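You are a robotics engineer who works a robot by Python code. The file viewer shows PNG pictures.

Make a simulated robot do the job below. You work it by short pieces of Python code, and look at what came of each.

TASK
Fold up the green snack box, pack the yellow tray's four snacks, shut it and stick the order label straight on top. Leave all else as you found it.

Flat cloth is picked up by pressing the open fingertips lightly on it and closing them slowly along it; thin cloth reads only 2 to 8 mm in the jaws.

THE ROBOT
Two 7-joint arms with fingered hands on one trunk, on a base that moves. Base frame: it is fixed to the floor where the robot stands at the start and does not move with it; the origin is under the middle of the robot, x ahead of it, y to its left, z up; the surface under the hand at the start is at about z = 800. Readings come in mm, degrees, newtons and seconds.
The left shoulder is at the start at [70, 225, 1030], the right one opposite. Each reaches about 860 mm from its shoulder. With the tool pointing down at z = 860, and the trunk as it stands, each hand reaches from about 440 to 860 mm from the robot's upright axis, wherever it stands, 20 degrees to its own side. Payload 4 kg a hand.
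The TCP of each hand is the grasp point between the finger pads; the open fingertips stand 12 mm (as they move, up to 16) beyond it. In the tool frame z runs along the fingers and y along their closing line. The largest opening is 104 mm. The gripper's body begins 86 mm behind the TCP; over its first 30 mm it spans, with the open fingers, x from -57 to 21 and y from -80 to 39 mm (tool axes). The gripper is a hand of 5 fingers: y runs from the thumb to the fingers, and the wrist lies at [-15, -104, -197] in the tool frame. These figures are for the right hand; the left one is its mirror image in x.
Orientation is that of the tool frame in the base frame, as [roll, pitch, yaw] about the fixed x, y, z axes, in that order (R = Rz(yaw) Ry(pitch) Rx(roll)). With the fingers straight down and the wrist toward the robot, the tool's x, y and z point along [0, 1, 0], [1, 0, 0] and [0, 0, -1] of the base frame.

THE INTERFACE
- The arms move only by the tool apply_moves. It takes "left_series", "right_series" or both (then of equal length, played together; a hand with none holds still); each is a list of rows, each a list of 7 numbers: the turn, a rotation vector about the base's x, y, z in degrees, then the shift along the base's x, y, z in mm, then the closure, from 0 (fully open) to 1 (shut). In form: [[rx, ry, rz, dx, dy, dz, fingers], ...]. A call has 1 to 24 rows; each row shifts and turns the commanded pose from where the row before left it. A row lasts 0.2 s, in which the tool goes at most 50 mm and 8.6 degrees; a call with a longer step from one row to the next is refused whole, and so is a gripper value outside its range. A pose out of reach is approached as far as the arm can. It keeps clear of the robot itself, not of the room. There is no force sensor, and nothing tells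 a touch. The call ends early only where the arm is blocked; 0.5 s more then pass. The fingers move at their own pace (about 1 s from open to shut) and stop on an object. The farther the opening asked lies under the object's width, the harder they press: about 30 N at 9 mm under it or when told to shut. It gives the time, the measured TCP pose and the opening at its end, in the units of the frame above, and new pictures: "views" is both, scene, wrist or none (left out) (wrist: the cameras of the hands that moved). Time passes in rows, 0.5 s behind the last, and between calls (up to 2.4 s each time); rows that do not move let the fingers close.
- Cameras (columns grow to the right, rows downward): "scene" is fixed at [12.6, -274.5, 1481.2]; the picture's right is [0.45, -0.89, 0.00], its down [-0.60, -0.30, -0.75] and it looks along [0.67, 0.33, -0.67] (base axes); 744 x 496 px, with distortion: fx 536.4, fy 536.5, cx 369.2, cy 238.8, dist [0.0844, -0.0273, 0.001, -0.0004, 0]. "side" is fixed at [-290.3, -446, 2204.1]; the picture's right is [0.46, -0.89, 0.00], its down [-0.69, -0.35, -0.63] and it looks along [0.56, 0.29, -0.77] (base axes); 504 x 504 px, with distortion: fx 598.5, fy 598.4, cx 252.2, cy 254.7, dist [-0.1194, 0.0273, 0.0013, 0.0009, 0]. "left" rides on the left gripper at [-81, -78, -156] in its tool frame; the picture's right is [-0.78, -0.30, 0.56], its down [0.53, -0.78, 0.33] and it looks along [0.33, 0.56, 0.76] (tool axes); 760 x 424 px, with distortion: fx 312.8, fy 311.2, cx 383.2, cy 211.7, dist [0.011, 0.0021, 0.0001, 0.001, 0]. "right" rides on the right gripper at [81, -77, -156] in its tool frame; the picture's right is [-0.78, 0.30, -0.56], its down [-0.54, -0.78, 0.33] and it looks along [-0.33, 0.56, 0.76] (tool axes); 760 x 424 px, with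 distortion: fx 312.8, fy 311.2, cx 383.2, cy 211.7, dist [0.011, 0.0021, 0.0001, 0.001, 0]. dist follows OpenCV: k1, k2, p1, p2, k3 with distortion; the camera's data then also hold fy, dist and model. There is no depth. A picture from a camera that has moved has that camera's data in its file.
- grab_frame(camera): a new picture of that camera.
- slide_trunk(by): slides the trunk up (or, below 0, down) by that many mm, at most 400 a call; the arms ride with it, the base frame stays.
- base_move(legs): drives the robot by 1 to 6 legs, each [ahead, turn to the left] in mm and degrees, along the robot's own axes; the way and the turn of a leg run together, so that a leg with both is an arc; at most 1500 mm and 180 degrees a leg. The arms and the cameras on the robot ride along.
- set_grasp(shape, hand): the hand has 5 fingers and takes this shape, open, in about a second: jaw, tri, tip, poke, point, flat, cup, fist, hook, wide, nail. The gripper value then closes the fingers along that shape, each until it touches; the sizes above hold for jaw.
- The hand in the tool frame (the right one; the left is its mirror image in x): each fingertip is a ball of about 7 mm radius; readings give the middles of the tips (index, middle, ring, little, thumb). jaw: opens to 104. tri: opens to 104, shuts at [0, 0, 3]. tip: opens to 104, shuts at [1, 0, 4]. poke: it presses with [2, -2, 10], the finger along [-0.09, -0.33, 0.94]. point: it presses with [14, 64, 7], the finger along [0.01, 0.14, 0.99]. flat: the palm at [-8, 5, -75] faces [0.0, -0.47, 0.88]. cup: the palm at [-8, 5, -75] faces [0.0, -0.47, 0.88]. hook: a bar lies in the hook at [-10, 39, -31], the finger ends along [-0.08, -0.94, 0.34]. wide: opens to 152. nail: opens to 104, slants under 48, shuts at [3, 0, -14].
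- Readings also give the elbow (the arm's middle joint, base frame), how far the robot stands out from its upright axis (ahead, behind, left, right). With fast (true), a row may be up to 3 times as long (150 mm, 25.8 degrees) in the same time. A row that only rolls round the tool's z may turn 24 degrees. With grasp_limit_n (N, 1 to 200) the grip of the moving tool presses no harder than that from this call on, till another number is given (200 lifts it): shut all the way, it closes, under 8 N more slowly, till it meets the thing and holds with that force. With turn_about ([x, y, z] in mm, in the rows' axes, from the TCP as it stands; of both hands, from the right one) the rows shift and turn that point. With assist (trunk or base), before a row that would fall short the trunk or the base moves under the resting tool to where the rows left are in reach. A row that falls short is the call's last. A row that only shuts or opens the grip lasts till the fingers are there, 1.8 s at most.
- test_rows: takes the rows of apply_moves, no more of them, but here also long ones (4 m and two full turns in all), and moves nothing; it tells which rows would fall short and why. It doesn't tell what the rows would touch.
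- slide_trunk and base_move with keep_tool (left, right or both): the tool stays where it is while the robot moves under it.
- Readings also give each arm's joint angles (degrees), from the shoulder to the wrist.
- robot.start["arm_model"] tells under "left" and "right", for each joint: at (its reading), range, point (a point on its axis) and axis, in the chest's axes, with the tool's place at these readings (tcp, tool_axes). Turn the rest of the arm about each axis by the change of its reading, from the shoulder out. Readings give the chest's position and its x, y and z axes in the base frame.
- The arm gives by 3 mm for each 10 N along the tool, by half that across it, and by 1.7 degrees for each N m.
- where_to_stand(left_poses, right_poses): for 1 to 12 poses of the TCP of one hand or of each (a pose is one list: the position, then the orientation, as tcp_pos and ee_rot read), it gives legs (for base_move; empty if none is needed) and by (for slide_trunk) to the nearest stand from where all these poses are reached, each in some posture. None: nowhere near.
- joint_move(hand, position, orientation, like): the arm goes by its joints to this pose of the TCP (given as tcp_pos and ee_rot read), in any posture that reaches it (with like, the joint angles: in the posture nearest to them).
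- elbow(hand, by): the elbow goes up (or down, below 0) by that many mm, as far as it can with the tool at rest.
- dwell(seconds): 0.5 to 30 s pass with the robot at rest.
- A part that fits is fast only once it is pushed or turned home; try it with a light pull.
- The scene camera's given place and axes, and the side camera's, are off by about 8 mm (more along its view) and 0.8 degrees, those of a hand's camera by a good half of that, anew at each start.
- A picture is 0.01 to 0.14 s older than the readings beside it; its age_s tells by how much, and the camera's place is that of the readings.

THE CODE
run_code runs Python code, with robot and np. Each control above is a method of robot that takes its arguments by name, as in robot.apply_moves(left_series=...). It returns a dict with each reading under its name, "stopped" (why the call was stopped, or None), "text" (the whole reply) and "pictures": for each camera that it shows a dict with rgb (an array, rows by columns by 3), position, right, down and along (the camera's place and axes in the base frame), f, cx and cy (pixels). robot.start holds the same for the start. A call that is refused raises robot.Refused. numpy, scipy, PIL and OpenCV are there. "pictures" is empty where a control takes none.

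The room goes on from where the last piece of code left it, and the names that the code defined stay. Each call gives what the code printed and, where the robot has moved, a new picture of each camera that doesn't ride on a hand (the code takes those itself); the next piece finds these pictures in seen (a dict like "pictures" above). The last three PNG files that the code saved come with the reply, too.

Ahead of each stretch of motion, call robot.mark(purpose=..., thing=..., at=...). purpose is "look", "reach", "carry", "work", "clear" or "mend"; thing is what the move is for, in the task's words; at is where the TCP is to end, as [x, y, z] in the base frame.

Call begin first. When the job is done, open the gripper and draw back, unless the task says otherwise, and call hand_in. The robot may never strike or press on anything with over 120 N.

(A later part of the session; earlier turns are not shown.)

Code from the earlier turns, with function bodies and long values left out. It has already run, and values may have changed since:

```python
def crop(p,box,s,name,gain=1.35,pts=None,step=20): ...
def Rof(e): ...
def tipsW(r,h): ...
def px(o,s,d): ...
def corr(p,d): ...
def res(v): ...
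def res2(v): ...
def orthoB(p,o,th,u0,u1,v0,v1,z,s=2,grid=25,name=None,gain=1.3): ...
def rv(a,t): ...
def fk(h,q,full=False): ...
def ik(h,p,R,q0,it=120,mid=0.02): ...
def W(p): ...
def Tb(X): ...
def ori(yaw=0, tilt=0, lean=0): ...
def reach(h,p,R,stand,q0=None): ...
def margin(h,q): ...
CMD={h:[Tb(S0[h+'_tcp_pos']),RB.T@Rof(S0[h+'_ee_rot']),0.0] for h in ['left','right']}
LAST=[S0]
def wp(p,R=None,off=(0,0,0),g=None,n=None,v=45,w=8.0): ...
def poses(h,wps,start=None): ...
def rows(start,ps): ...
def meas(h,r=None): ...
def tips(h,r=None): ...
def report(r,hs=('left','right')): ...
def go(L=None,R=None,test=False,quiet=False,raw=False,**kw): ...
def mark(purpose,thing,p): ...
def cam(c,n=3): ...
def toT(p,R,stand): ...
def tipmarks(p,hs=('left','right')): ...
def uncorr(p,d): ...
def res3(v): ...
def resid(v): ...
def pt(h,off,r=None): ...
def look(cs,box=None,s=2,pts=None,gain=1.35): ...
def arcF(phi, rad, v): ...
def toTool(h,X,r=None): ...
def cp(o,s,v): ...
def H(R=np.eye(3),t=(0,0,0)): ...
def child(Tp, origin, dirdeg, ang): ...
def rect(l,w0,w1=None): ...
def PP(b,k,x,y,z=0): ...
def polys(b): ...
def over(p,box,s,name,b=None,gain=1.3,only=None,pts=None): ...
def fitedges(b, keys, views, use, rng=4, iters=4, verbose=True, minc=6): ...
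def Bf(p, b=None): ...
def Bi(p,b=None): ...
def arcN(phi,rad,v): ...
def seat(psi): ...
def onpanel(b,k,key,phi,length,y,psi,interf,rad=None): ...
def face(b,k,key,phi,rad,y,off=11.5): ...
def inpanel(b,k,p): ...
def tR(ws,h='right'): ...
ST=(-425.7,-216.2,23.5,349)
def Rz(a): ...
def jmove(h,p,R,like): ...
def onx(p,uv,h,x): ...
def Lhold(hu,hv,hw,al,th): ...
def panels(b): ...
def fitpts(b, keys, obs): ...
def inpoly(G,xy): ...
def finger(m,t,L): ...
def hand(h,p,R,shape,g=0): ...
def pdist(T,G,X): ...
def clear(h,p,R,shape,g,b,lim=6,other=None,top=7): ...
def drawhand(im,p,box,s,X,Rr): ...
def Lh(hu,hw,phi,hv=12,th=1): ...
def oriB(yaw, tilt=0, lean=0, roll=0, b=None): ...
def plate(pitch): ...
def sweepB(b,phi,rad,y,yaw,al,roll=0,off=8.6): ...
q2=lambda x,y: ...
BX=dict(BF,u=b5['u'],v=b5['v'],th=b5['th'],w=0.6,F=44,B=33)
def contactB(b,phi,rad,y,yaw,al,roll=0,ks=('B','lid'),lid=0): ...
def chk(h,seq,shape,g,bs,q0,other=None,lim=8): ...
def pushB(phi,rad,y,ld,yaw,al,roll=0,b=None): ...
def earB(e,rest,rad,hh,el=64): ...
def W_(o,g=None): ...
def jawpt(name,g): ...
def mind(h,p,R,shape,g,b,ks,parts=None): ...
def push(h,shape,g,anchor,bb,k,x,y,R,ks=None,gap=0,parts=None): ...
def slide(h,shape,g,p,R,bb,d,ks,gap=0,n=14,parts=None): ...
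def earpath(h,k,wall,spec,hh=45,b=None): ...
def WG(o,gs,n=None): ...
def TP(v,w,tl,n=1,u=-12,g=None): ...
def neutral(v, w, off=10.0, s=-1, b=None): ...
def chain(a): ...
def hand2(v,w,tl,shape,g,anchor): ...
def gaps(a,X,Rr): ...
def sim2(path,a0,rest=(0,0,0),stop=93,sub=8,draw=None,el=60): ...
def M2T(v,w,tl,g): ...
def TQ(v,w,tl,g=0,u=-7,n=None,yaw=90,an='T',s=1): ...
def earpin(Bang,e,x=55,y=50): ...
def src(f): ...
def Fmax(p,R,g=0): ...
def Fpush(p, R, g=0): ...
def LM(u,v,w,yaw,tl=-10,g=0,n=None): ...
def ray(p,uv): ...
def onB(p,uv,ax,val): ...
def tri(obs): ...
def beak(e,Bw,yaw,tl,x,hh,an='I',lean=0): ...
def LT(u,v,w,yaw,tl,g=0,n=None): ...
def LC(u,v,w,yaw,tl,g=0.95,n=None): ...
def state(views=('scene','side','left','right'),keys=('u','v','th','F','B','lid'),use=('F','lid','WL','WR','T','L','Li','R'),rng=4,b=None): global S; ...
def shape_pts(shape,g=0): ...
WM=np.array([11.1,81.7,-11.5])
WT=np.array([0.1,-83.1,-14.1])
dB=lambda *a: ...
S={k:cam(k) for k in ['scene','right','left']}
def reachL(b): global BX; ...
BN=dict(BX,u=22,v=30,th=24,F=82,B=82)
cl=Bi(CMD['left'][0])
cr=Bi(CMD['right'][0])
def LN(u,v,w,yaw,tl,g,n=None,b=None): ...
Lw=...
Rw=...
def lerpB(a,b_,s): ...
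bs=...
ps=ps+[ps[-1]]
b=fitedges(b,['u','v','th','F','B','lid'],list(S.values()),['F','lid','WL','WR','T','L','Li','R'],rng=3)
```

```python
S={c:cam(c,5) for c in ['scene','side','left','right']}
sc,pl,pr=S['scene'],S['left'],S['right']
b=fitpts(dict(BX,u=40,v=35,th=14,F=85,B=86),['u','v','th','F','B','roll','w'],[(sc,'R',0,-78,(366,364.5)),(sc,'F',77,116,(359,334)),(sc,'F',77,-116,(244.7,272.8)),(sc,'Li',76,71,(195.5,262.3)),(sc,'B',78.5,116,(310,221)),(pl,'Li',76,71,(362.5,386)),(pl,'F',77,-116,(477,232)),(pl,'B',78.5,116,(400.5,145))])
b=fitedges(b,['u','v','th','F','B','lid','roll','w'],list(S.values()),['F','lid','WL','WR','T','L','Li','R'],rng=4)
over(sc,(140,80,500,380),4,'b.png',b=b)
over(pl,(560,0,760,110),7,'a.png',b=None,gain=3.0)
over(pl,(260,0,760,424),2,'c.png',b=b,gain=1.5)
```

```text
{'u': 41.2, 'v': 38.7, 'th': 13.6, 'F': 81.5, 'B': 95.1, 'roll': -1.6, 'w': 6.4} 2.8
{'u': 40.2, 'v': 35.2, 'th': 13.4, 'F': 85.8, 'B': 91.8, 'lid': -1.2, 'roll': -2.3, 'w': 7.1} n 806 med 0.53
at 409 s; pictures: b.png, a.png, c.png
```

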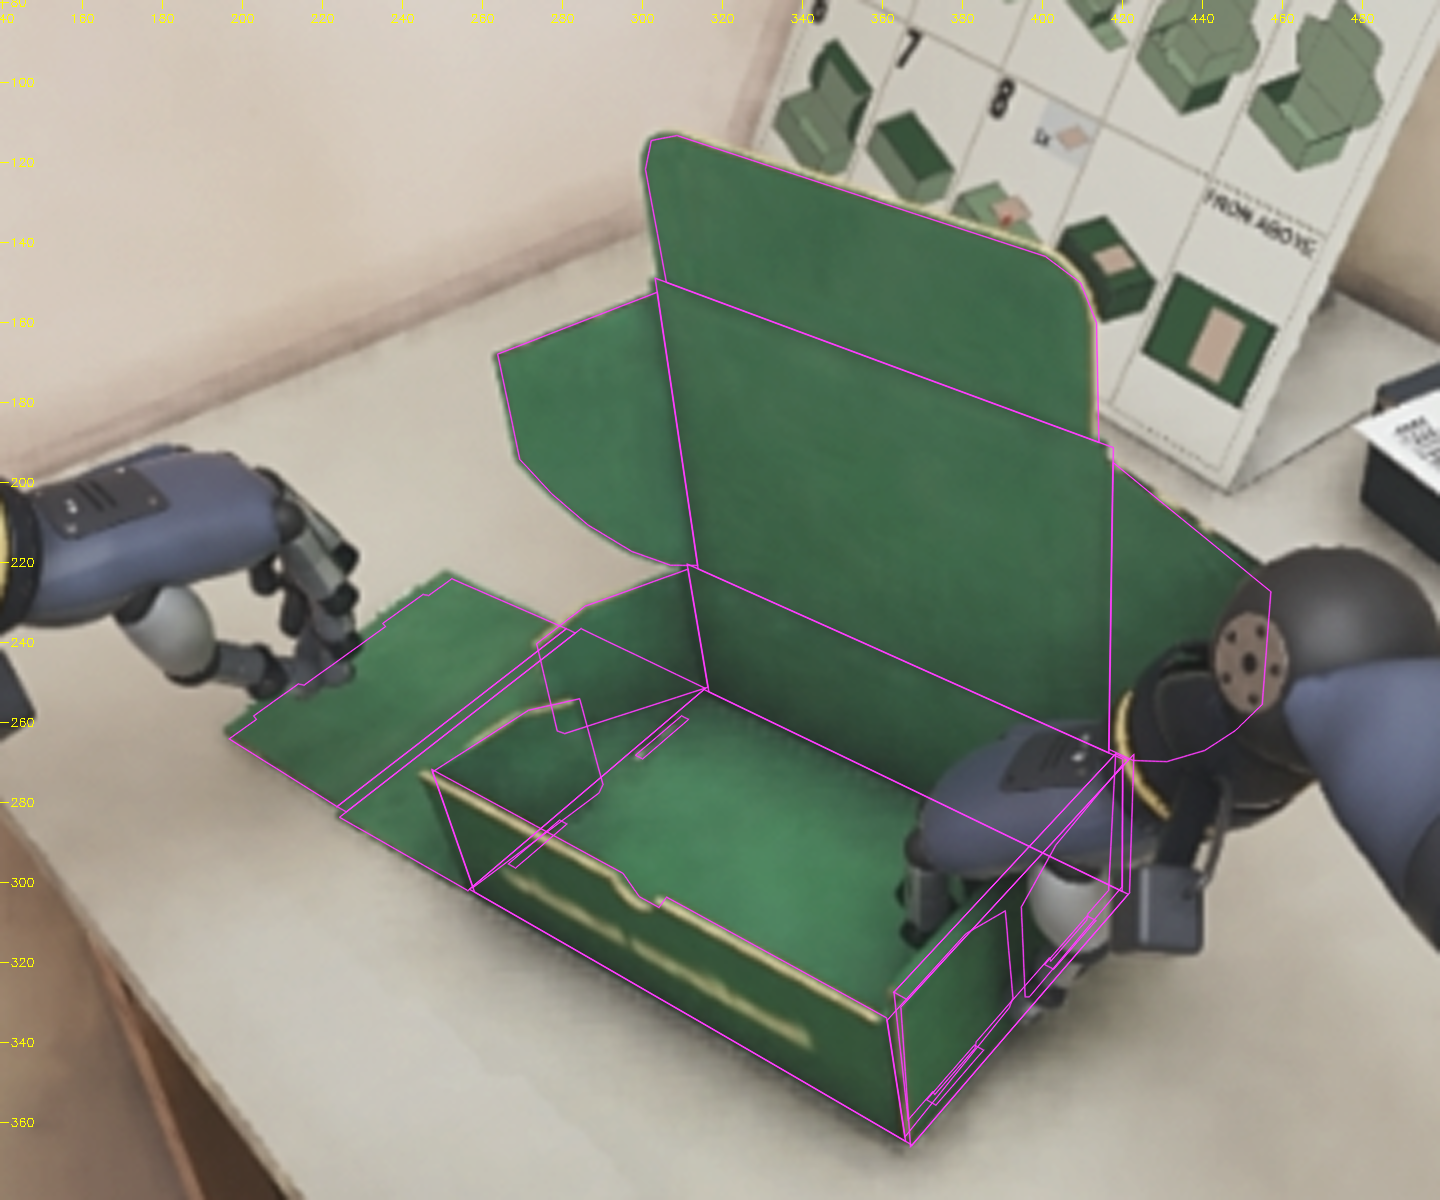

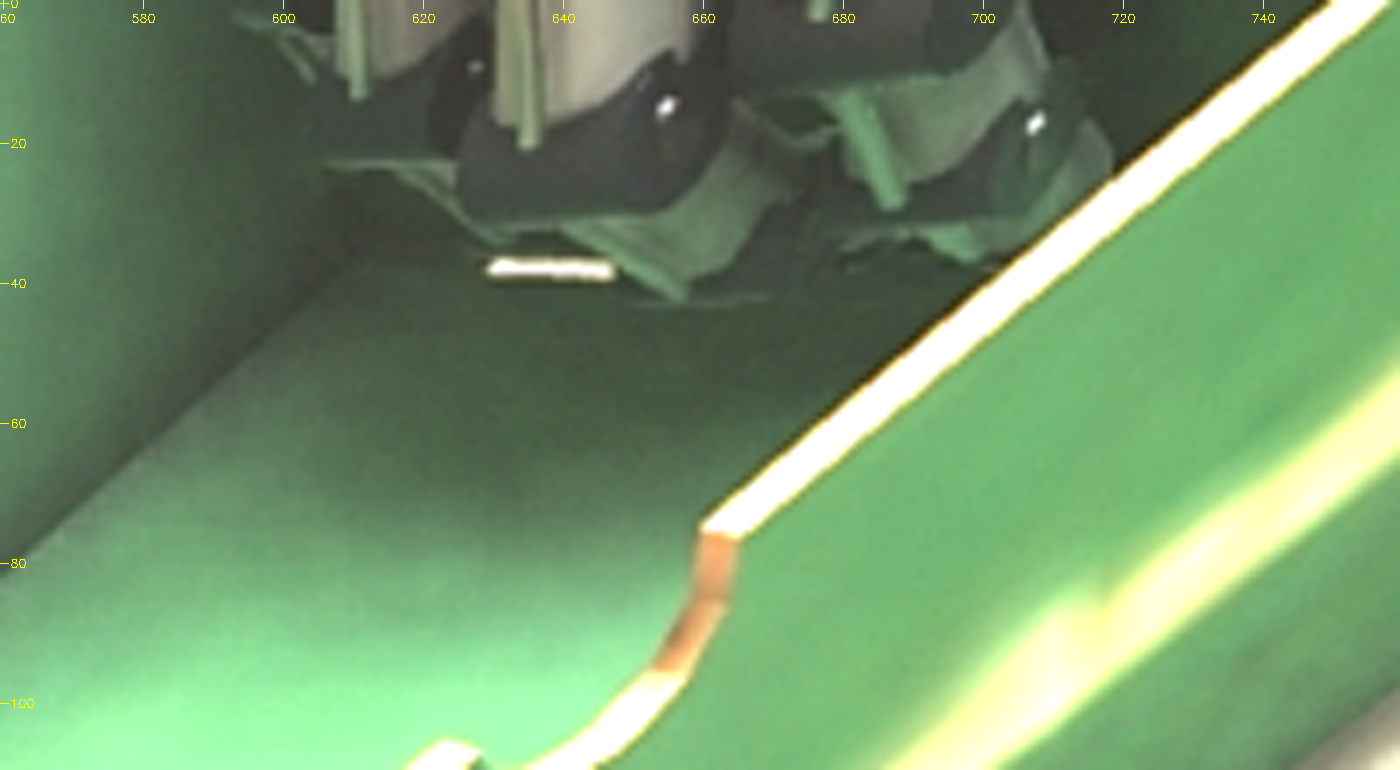

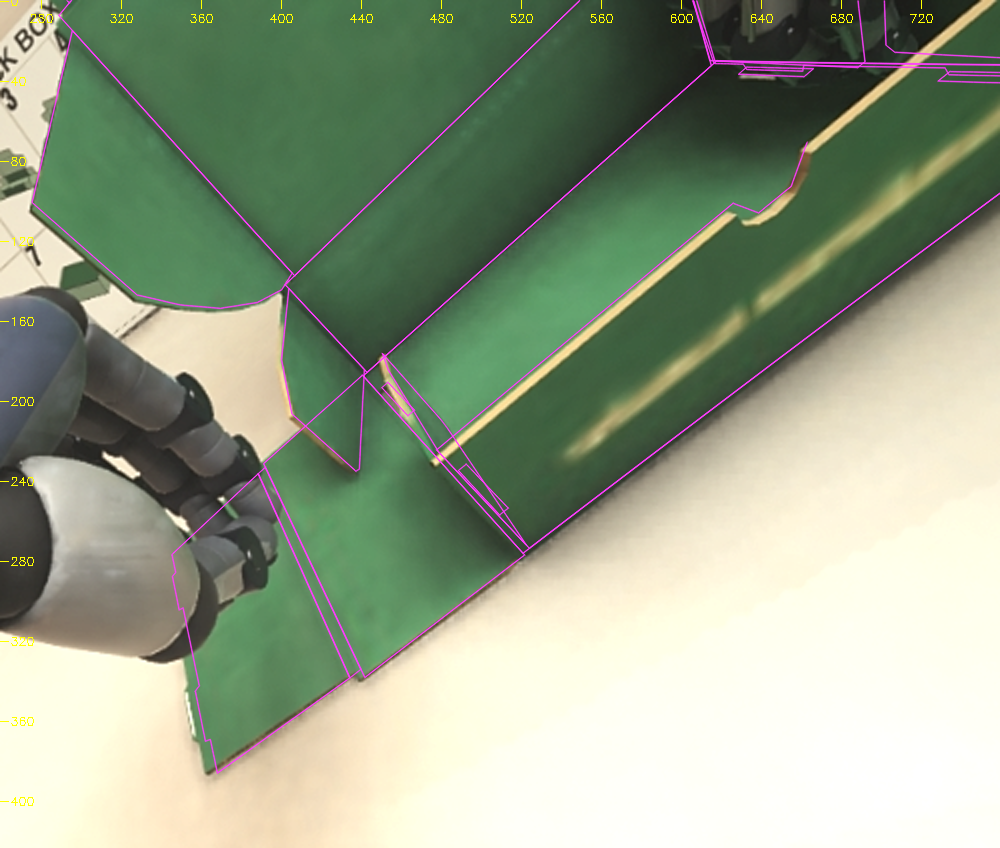

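```python
BX.update(u=40.2,v=34.5,th=13.4,F=85,B=88,lid=0,roll=0,w=1.2)
def RM(u,v,w,yaw,tl=-10,g=0,n=None): return wp(Bf((u,v,w)),oriB(yaw,tl),off=jawpt('M',g),g=g,n=n,v=48,w=8.4)
cr=Bi(CMD['right'][0]); print(cr)
mark('clear','green snack box right wall',Bf((-70,-50,100)))
Rw=[wp(Bf(cr+[0,0,-12]),oriB(97,0),n=1),wp(Bf(cr+[0,0,-12]),None,g=0.6,n=1),wp(Bf(cr+[-4,2,34]),oriB(90,-2),g=0.4,n=1),wp(Bf(cr+[-15,14,72]),oriB(82,-5),g=0.15,n=1),RM(-28,-8,88,48,-10,0)]
ps=poses('right',Rw)
chk('right',[(p,R) for p,R,g in ps],'jaw',[g for p,R,g in ps],[BX]*len(ps),LAST[0]['right_joint angles'],lim=8)
```

```text
[ -10.28443772 -115.57238628   34.        ]
[ -10. -116.   22.] q [61, 38, -73, 96, 90, -60, -38] 0.0 0.0 indextip/Ri:-6 middletip/Ri:-4 indextip/FR:-3 thumbtip/R:-3 ringtip/Ri:-1 thumbtip/FR:0 middletip/BR:0
[ -10. -116.   22.] q [61, 38, -73, 96, 90, -60, -38] 0.0 0.0 middletip/base:8
[ -14. -114.   68.] q [66, 39, -73, 102, 86, -63, -23] 0.0 0.0 
[ -25. -102.  106.] q [71, 38, -73, 107, 81, -67, -6] 0.0 0.0 
[-36. -91. 105.] q [72, 36, -75, 110, 75, -68, 6] 0.0 0.0 
[-46. -80. 105.] q [72, 34, -76, 112, 69, -70, 18] 0.0 0.0 
[-56. -69. 104.] q [73, 32, -77, 114, 65, -74, 29] 0.0 0.0 
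[-66. -56. 103.] q [73, 28, -78, 114, 61, -78, 39] 0.0 0.0 
[-75. -43. 102.] q [74, 25, -79, 114, 58, -82, 49] 0.0 0.0
at 409 s; pictures: none, as the robot has not moved
```

```python
r=go(R=Rw,grasp_limit_n=12)
b=state(b=dict(BX,F=83,B=84),rng=7)
b=fitedges(b,['u','v','th','F','B','lid'],list(S.values()),['F','lid','WL','WR','T','L','Li','R'],rng=3)
over(S['scene'],(170,80,500,380),4,'b.png',b=b)
over(S['left'],(560,0,760,110),7,'a.png',b=None,gain=2.5)
over(S['right'],(0,0,760,424),2,'c.png',b=None,gain=1.5)
```

```text
t411.7 right tcp [-20.7 -25.4 100.7] err [ 1.6 -0.5 -1.5] rot [ 0.4 -0.1 -0.2] w 97.5 q [72, 25, -78, 115, 56, -82, 48] elb [  47. -387.  255.] chest 1151.9
    tips [[1.4, 26.8, 87.6], [16.5, 20.0, 86.8], [-48.3, -76.5, 108.8]] tool [[5.8, 57.8, 3.5], [-10.7, 59.3, 4.0], [-0.4, -58.6, 1.7]]
{'u': 42.8, 'v': 26.3, 'th': 15.0, 'F': 73.7, 'B': 78.0, 'lid': 1.1} n 897 med 0.77
{'u': 43.0, 'v': 26.1, 'th': 15.1, 'F': 73.6, 'B': 78.0, 'lid': 1.2} n 779 med 0.54
at 417 s; pictures: scene, side, b.png, a.png, c.png
```

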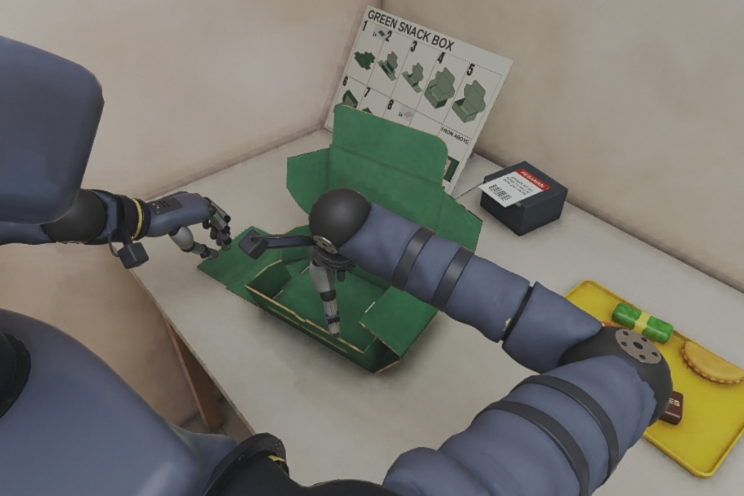

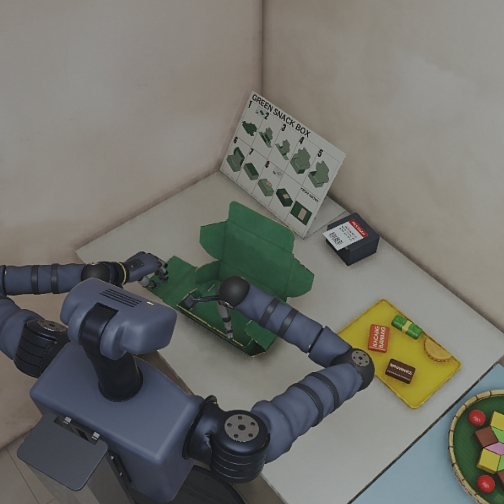

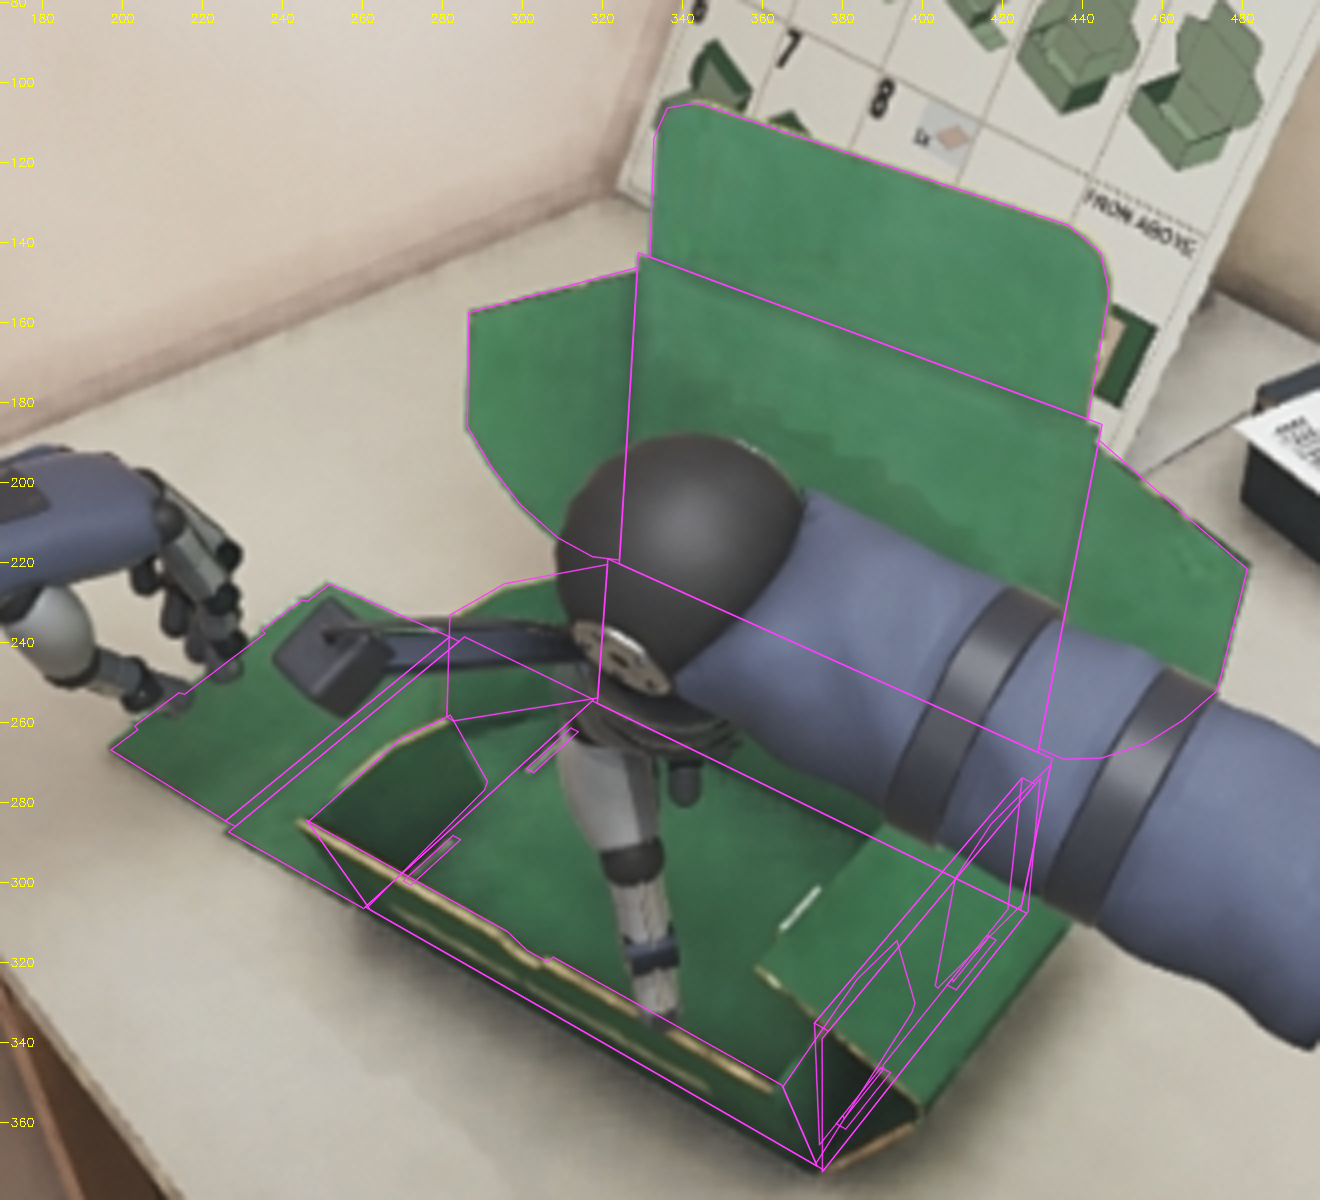

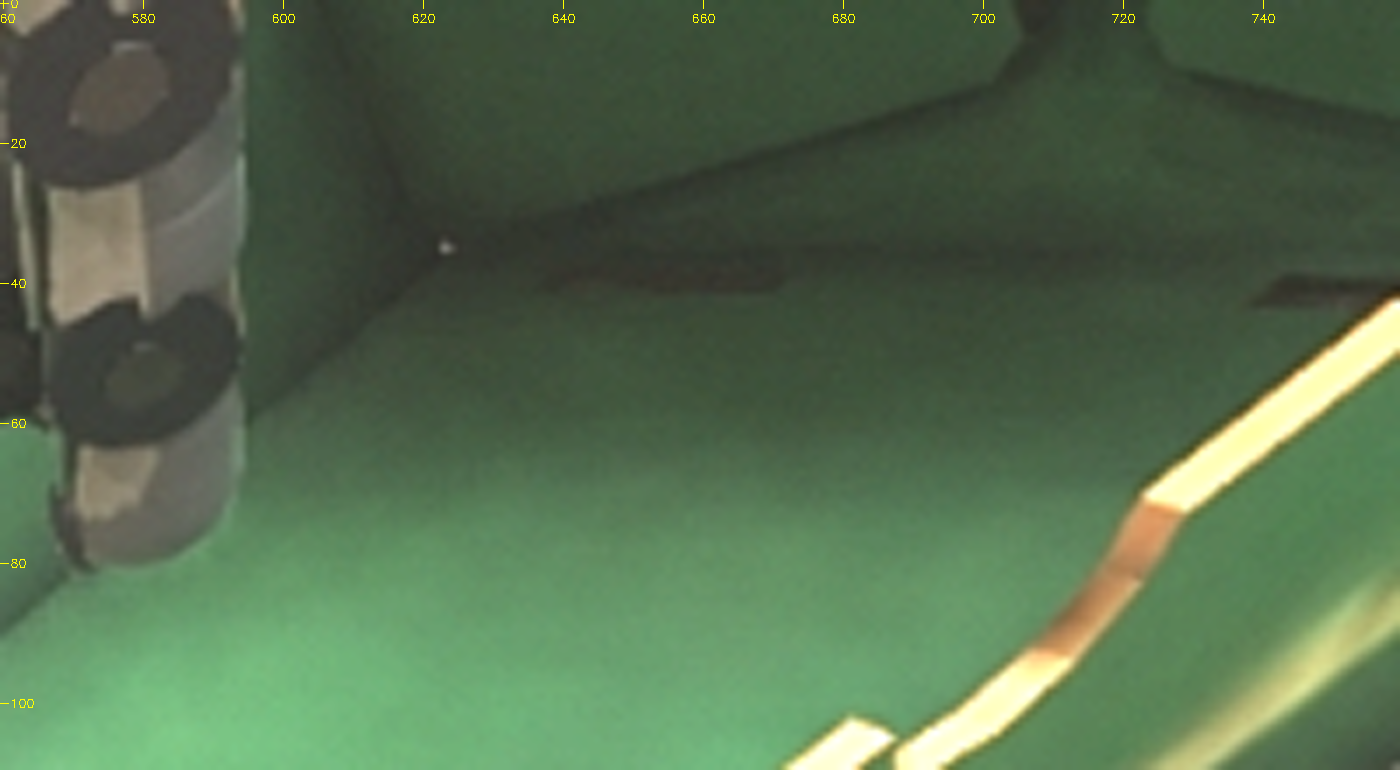

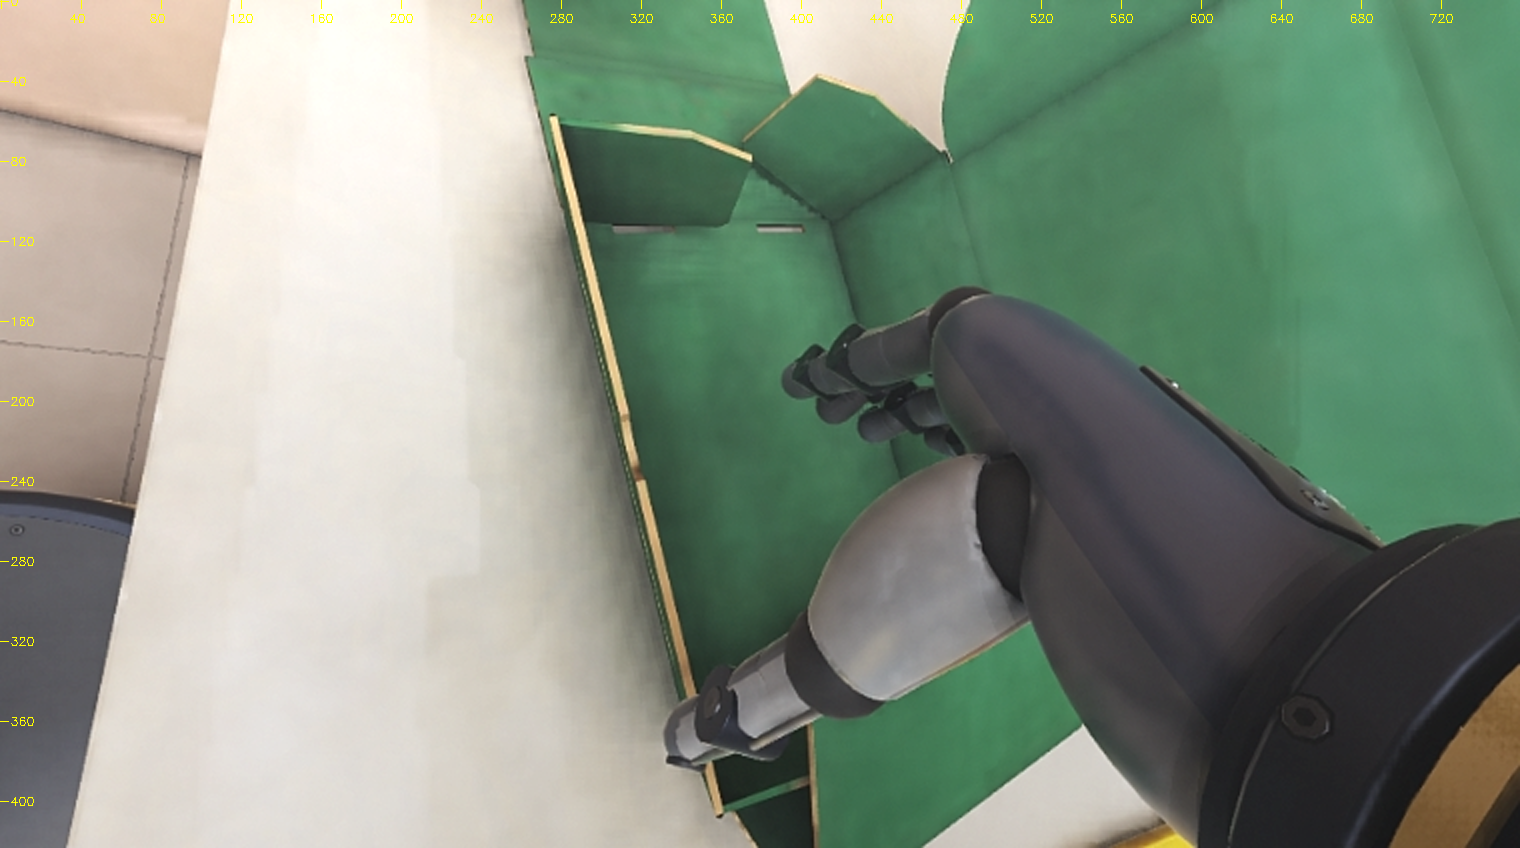

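```python
sc,pl,pr=S['scene'],S['left'],S['right']
BX.update(b); BX.update(R=57,Rs=40,Ri=55,BR=83,FR=90)
bb=fitpts(BX,['BL'],[(pr,'BL',48.5,-72.5,(437,47.5)),(pr,'BL',73,-60,(408,38)),(sc,'BL',48.5,-72.5,(295.5,225)),(sc,'BL',73,-60,(282,233))]); BX.update(bb)
bb=fitpts(BX,['R','Rs','Ri'],[(sc,'R',80,-78,(398,361)),(sc,'Ri',76,-71,(358.5,321.5)),(sc,'Ri',0,-74,(399.5,357))]); BX.update(bb)
print(Bi(PP(BX,'Ri',79,0)),Bi(PP(BX,'Ri',0,0)))
over(sc,(170,180,500,390),4,'b.png',b=BX)
over(pr,(240,0,560,160),4,'c.png',b=BX,gain=1.3)
E=PP(BX,'BL',47,-72.6); print(Bi(E))
Re=oriB(7,3); pE=E+[0,0,15]-Re@WM
print(Bi(pE),Bi(pE+Re@WT),clear('left',pE,Re,'wide',0,BX,lim=14),'|',clear('left',pE-[0,0,9],Re,'wide',0,BX,lim=14))
cl=Bi(CMD['left'][0]); print(cl)
Lw=[wp(pE+dB(-28,25,30),oriB(-6,12),g=0.35,v=48,w=8.4),wp(pE+dB(-12,3,16),oriB(5,5),g=0,n=2),wp(pE,Re,n=1)]
ps=poses('left',Lw); chk('left',[(p,R) for p,R,g in ps],'wide',[g for p,R,g in ps],[BX]*len(ps),LAST[0]['left_joint angles'],lim=14)
def RC(u,v,w,yaw,tl,g,n=None): return wp(Bf((u,v,w)),oriB(yaw,tl),g=g,n=n,v=48,w=8.4)
Rw=[RC(-58,-75,135,58,2,0.15),RC(-25,-140,135,78,22,0.45),TQ(-203,85,40,0.55,u=-3,yaw=88),TQ(-190,58,48,0.55,u=0)]
ps=poses('right',Rw); chk('right',[(p,R) for p,R,g in ps],'jaw',[g for p,R,g in ps],[BX]*len(ps),LAST[0]['right_joint angles'],lim=14)
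```

```text
{'BL': 60.6} 1.6
{'R': 56.1, 'Rs': 139.0, 'Ri': -33.6} 3.6
[ -0.         -81.45372722  91.8631135 ] [   0.         -156.36055178   66.76395745]
[ 52.03102092 137.55105151  81.47961151]
[-26.99874024 116.66405793  80.71952424] [-110.11091211  106.55991738   90.45108272] middletip/BL:7 middle/WL:8 middletip/WL:8 thumbtip/F:10 thumbtip/FL:13 | middletip/BL:-2 thumbtip/F:4 thumbtip/FL:7 indextip/BL:8 middle/WL:8 middletip/WL:8 ringtip/BL:9
[-82.57691621 186.53399964 105.        ]
[-69. 164. 108.] q [46, 70, -59, 134, 31, -55, 55] 0.1 0.0 
[-55. 142. 111.] q [50, 61, -60, 132, 34, -68, 56] 0.1 0.0 
[-47. 131. 104.] q [52, 54, -60, 130, 33, -77, 60] 0.0 0.0 
[-39. 120.  97.] q [54, 48, -61, 126, 33, -85, 63] 0.0 0.0 
[-27. 117.  81.] q [53, 45, -62, 122, 32, -85, 64] 0.0 0.0 middletip/BL:7 middle/WL:8 middletip/WL:8 thumbtip/F:10 thumbtip/FL:13
[-67. -54. 119.] q [72, 32, -75, 119, 58, -76, 41] 0.0 0.0 
[-58. -75. 135.] q [71, 39, -72, 123, 60, -68, 32] 0.0 0.0 
[-50. -91. 135.] q [68, 46, -70, 123, 64, -59, 22] 0.1 0.0 
[ -42. -108.  135.] q [65, 51, -69, 122, 71, -50, 9] 0.1 0.0 
[ -33. -124.  135.] q [63, 56, -68, 119, 83, -42, -7] 0.0 0.0 
[ -25. -140.  135.] q [59, 59, -66, 116, 99, -39, -28] 0.0 0.0 
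[ -17. -153.  126.] q [52, 60, -61, 111, 115, -38, -48] 0.0 0.0 
[ -10. -167.  117.] q [45, 59, -55, 105, 129, -42, -67] 0.0 0.0 
[  -2. -181.  107.] q [39, 57, -49, 97, 139, -49, -81] 0.1 0.0 
[   0. -171.   83.] q [33, 51, -46, 90, 146, -55, -92] 0.1 0.0
at 417 s; pictures: b.png, c.png
```

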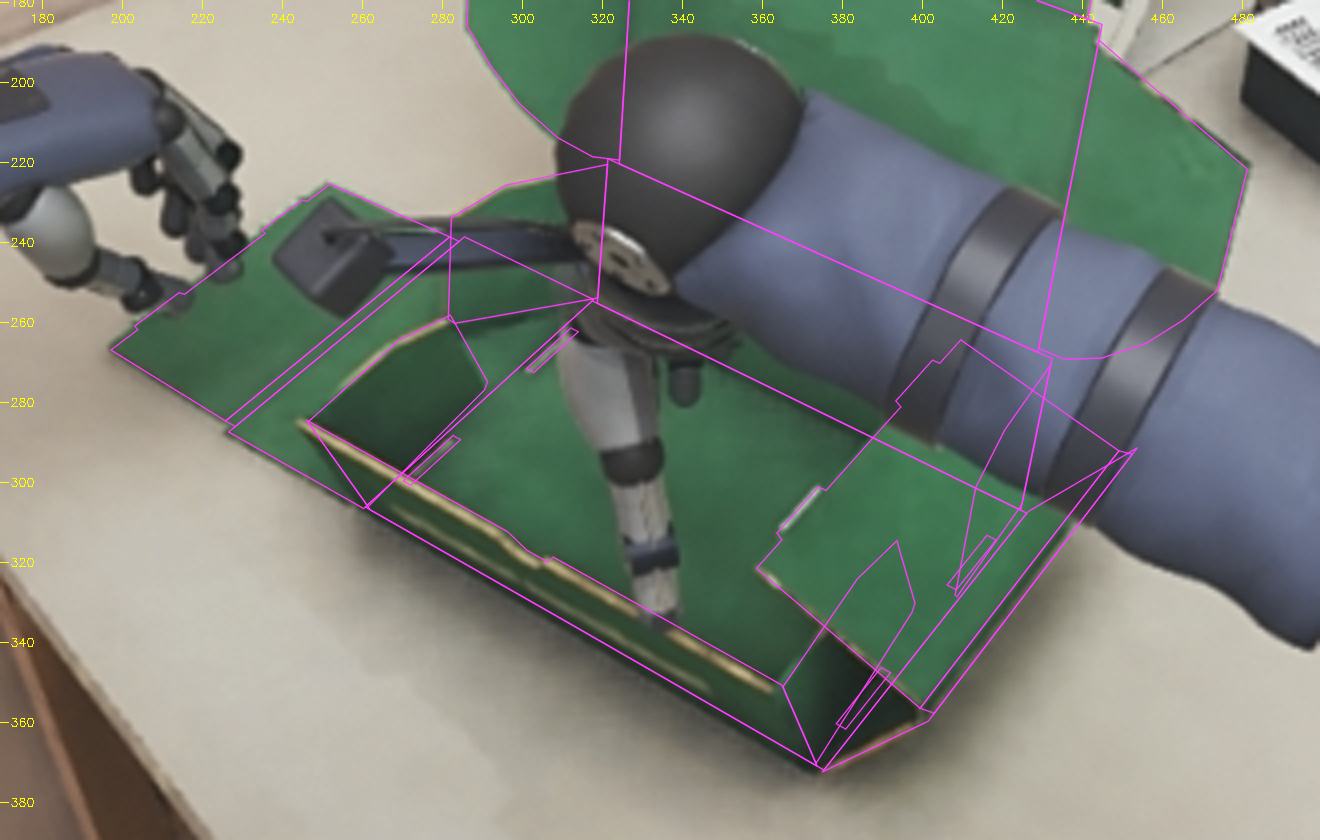

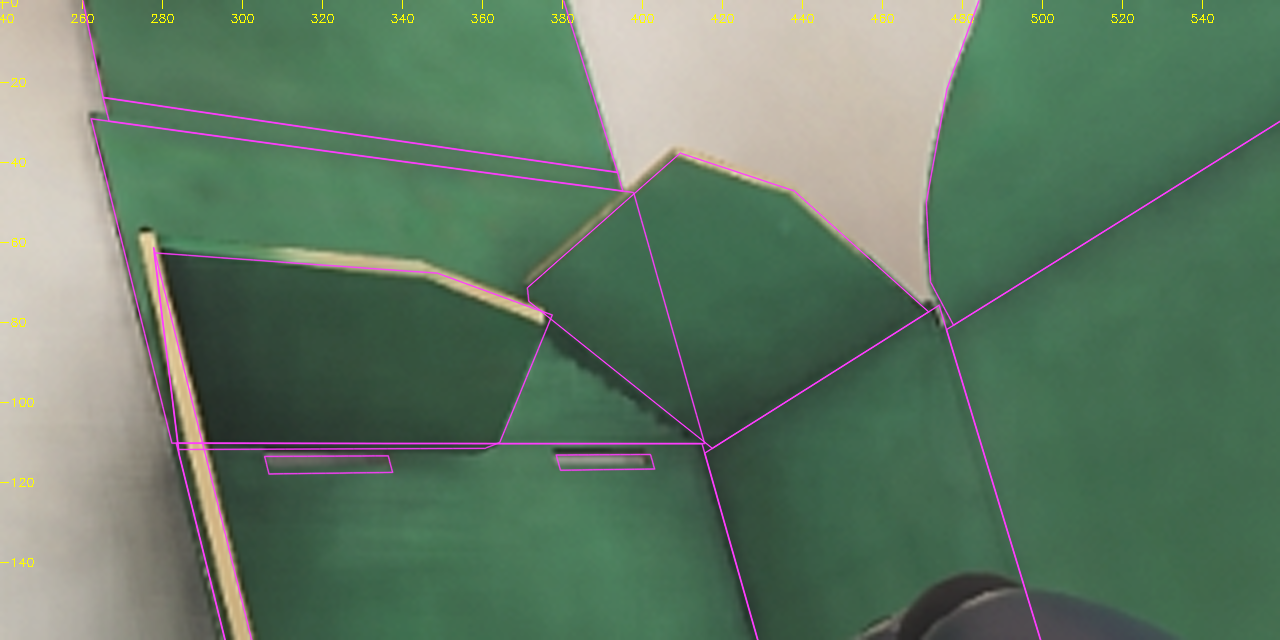

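```python
BX.update(R=57.5,Rs=45,Ri=59)
mark('mend','green snack box right wall (roll again, walls held upright)',Bf((0,-171,83)))
Lw=[wp(CMD['left'][0],None,g=0.8,n=2)]+Lw
r=go(L=Lw,R=Rw,grasp_limit_n=10)
print(Bi(tips('left')).round(1),Bi(E))
S={c:cam(c) for c in ['scene','left','right']}
over(S['left'],(280,110,500,290),6,'a.png',b=BX,gain=1.5,only=['BL'],pts=[E])
over(S['scene'],(170,150,520,390),4,'b.png',b=BX,pts=[E])
over(S['right'],(100,100,600,424),3,'c.png',b=None,gain=1.3)
```

```text
t420.5 left tcp [-16.3 131.   83.2] err [-2.9 -0.7  2.5] rot [-0.1 -0.1 -0.3] w 151.6 q [54, 46, -63, 123, 33, -85, 65] elb [-353.  306.  218.] chest 1150.8
    tips [[61.1, 156.2, 100.9], [56.4, 172.2, 100.6], [-94.9, 100.0, 94.5]] tool [[-5.4, 82.1, -13.3], [11.2, 83.6, -12.9], [0.3, -83.8, -15.9]]
t420.5 right tcp [  88.4 -138.2   83.3] err [0.9 0.8 0.4] rot [ 0.4  0.  -0.1] w 49.2 q [32, 50, -44, 89, 144, -56, -92] elb [ -58. -565.  170.] chest 1150.8
    tips [[76.4, -114.6, 106.9], [93.6, -113.0, 102.6], [93.0, -154.9, 59.7]] tool [[5.4, 34.9, 3.7], [-11.6, 29.7, 4.4], [-0.1, -29.1, 2.7]]
[[  51.3  120.9  100.9]
 [  50.9  137.6  100.6]
 [  47.9  153.8  105. ]
 [  39.7  171.1  126.8]
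 [-114.   107.2   94.5]] [ 52.03102092 137.55105151  81.47961151]
at 420 s; pictures: scene, side, a.png, b.png, c.png
```

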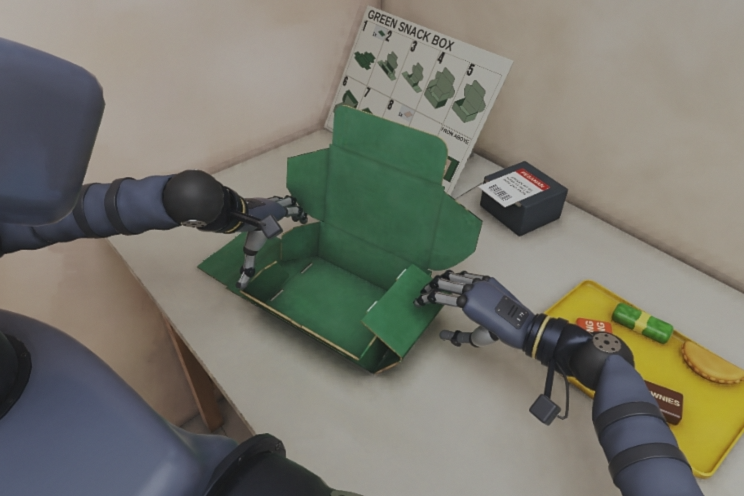

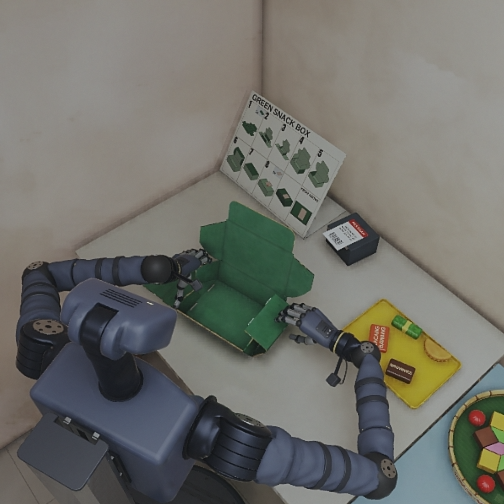

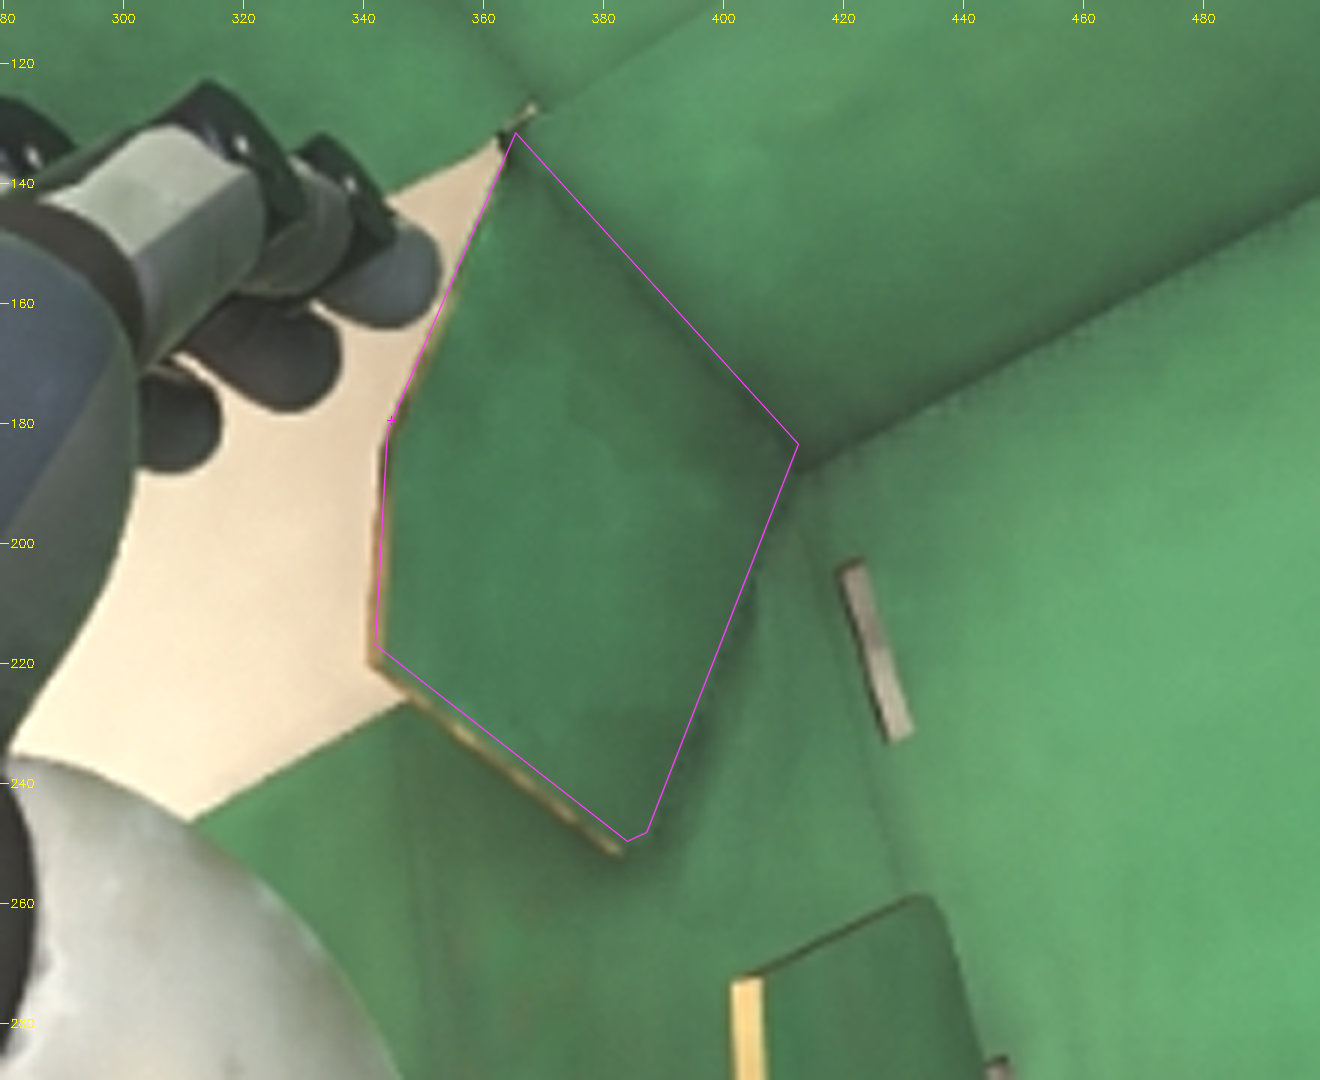

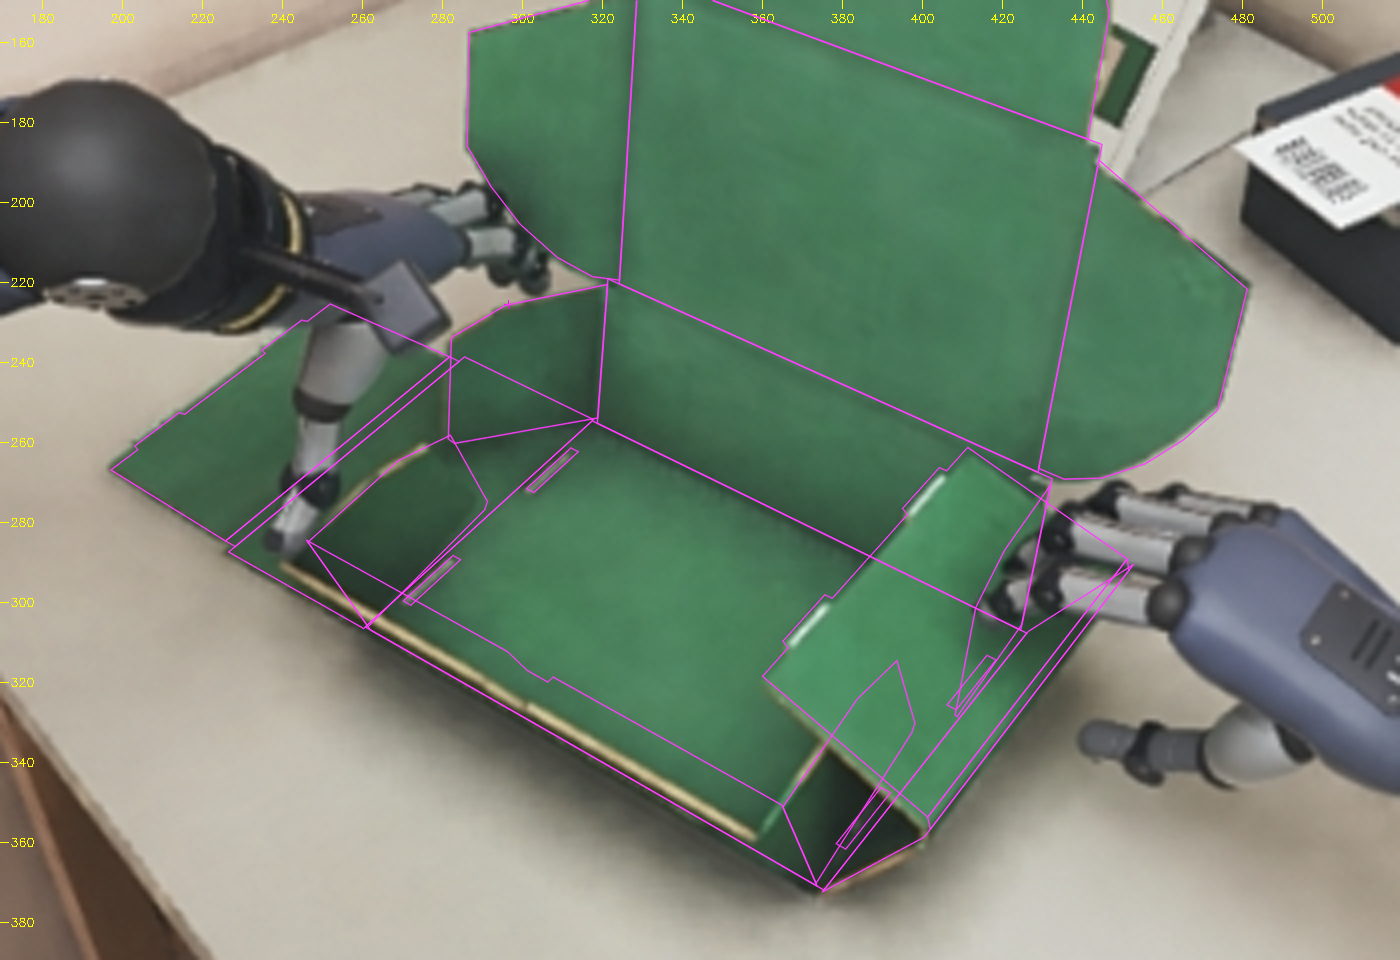

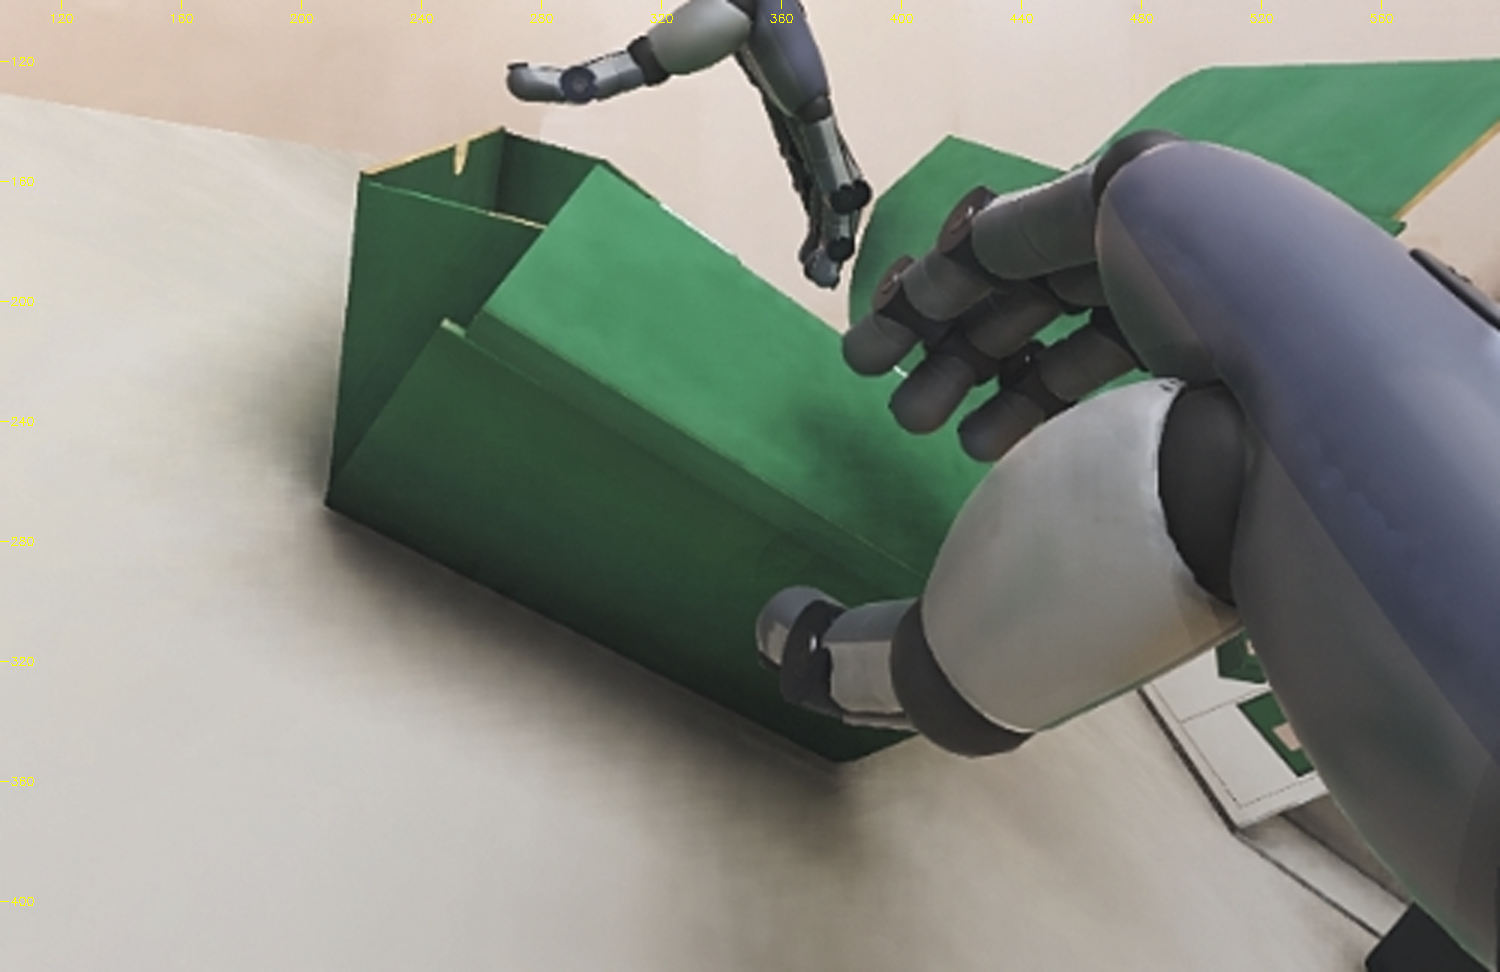

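```python
b2=state(b=dict(BX,F=64),keys=('u','v','th','F','B','lid','R'),use=('F','lid','WL','WR','T','L','Li','R'))
over(S['scene'],(150,120,520,420),3,'v0.png',b2)
over(S['left'],(0,0,760,424),2,'v1.png',b2,gain=1.1)
over(S['right'],(0,0,760,424),2,'v2.png',b2,gain=1.1)
```

```text
{'u': 42.3, 'v': 27.0, 'th': 15.0, 'F': 64.7, 'B': 78.5, 'lid': -0.3, 'R': 55.9} n 838 med 0.67
at 420 s; pictures: v0.png, v1.png, v2.png
```

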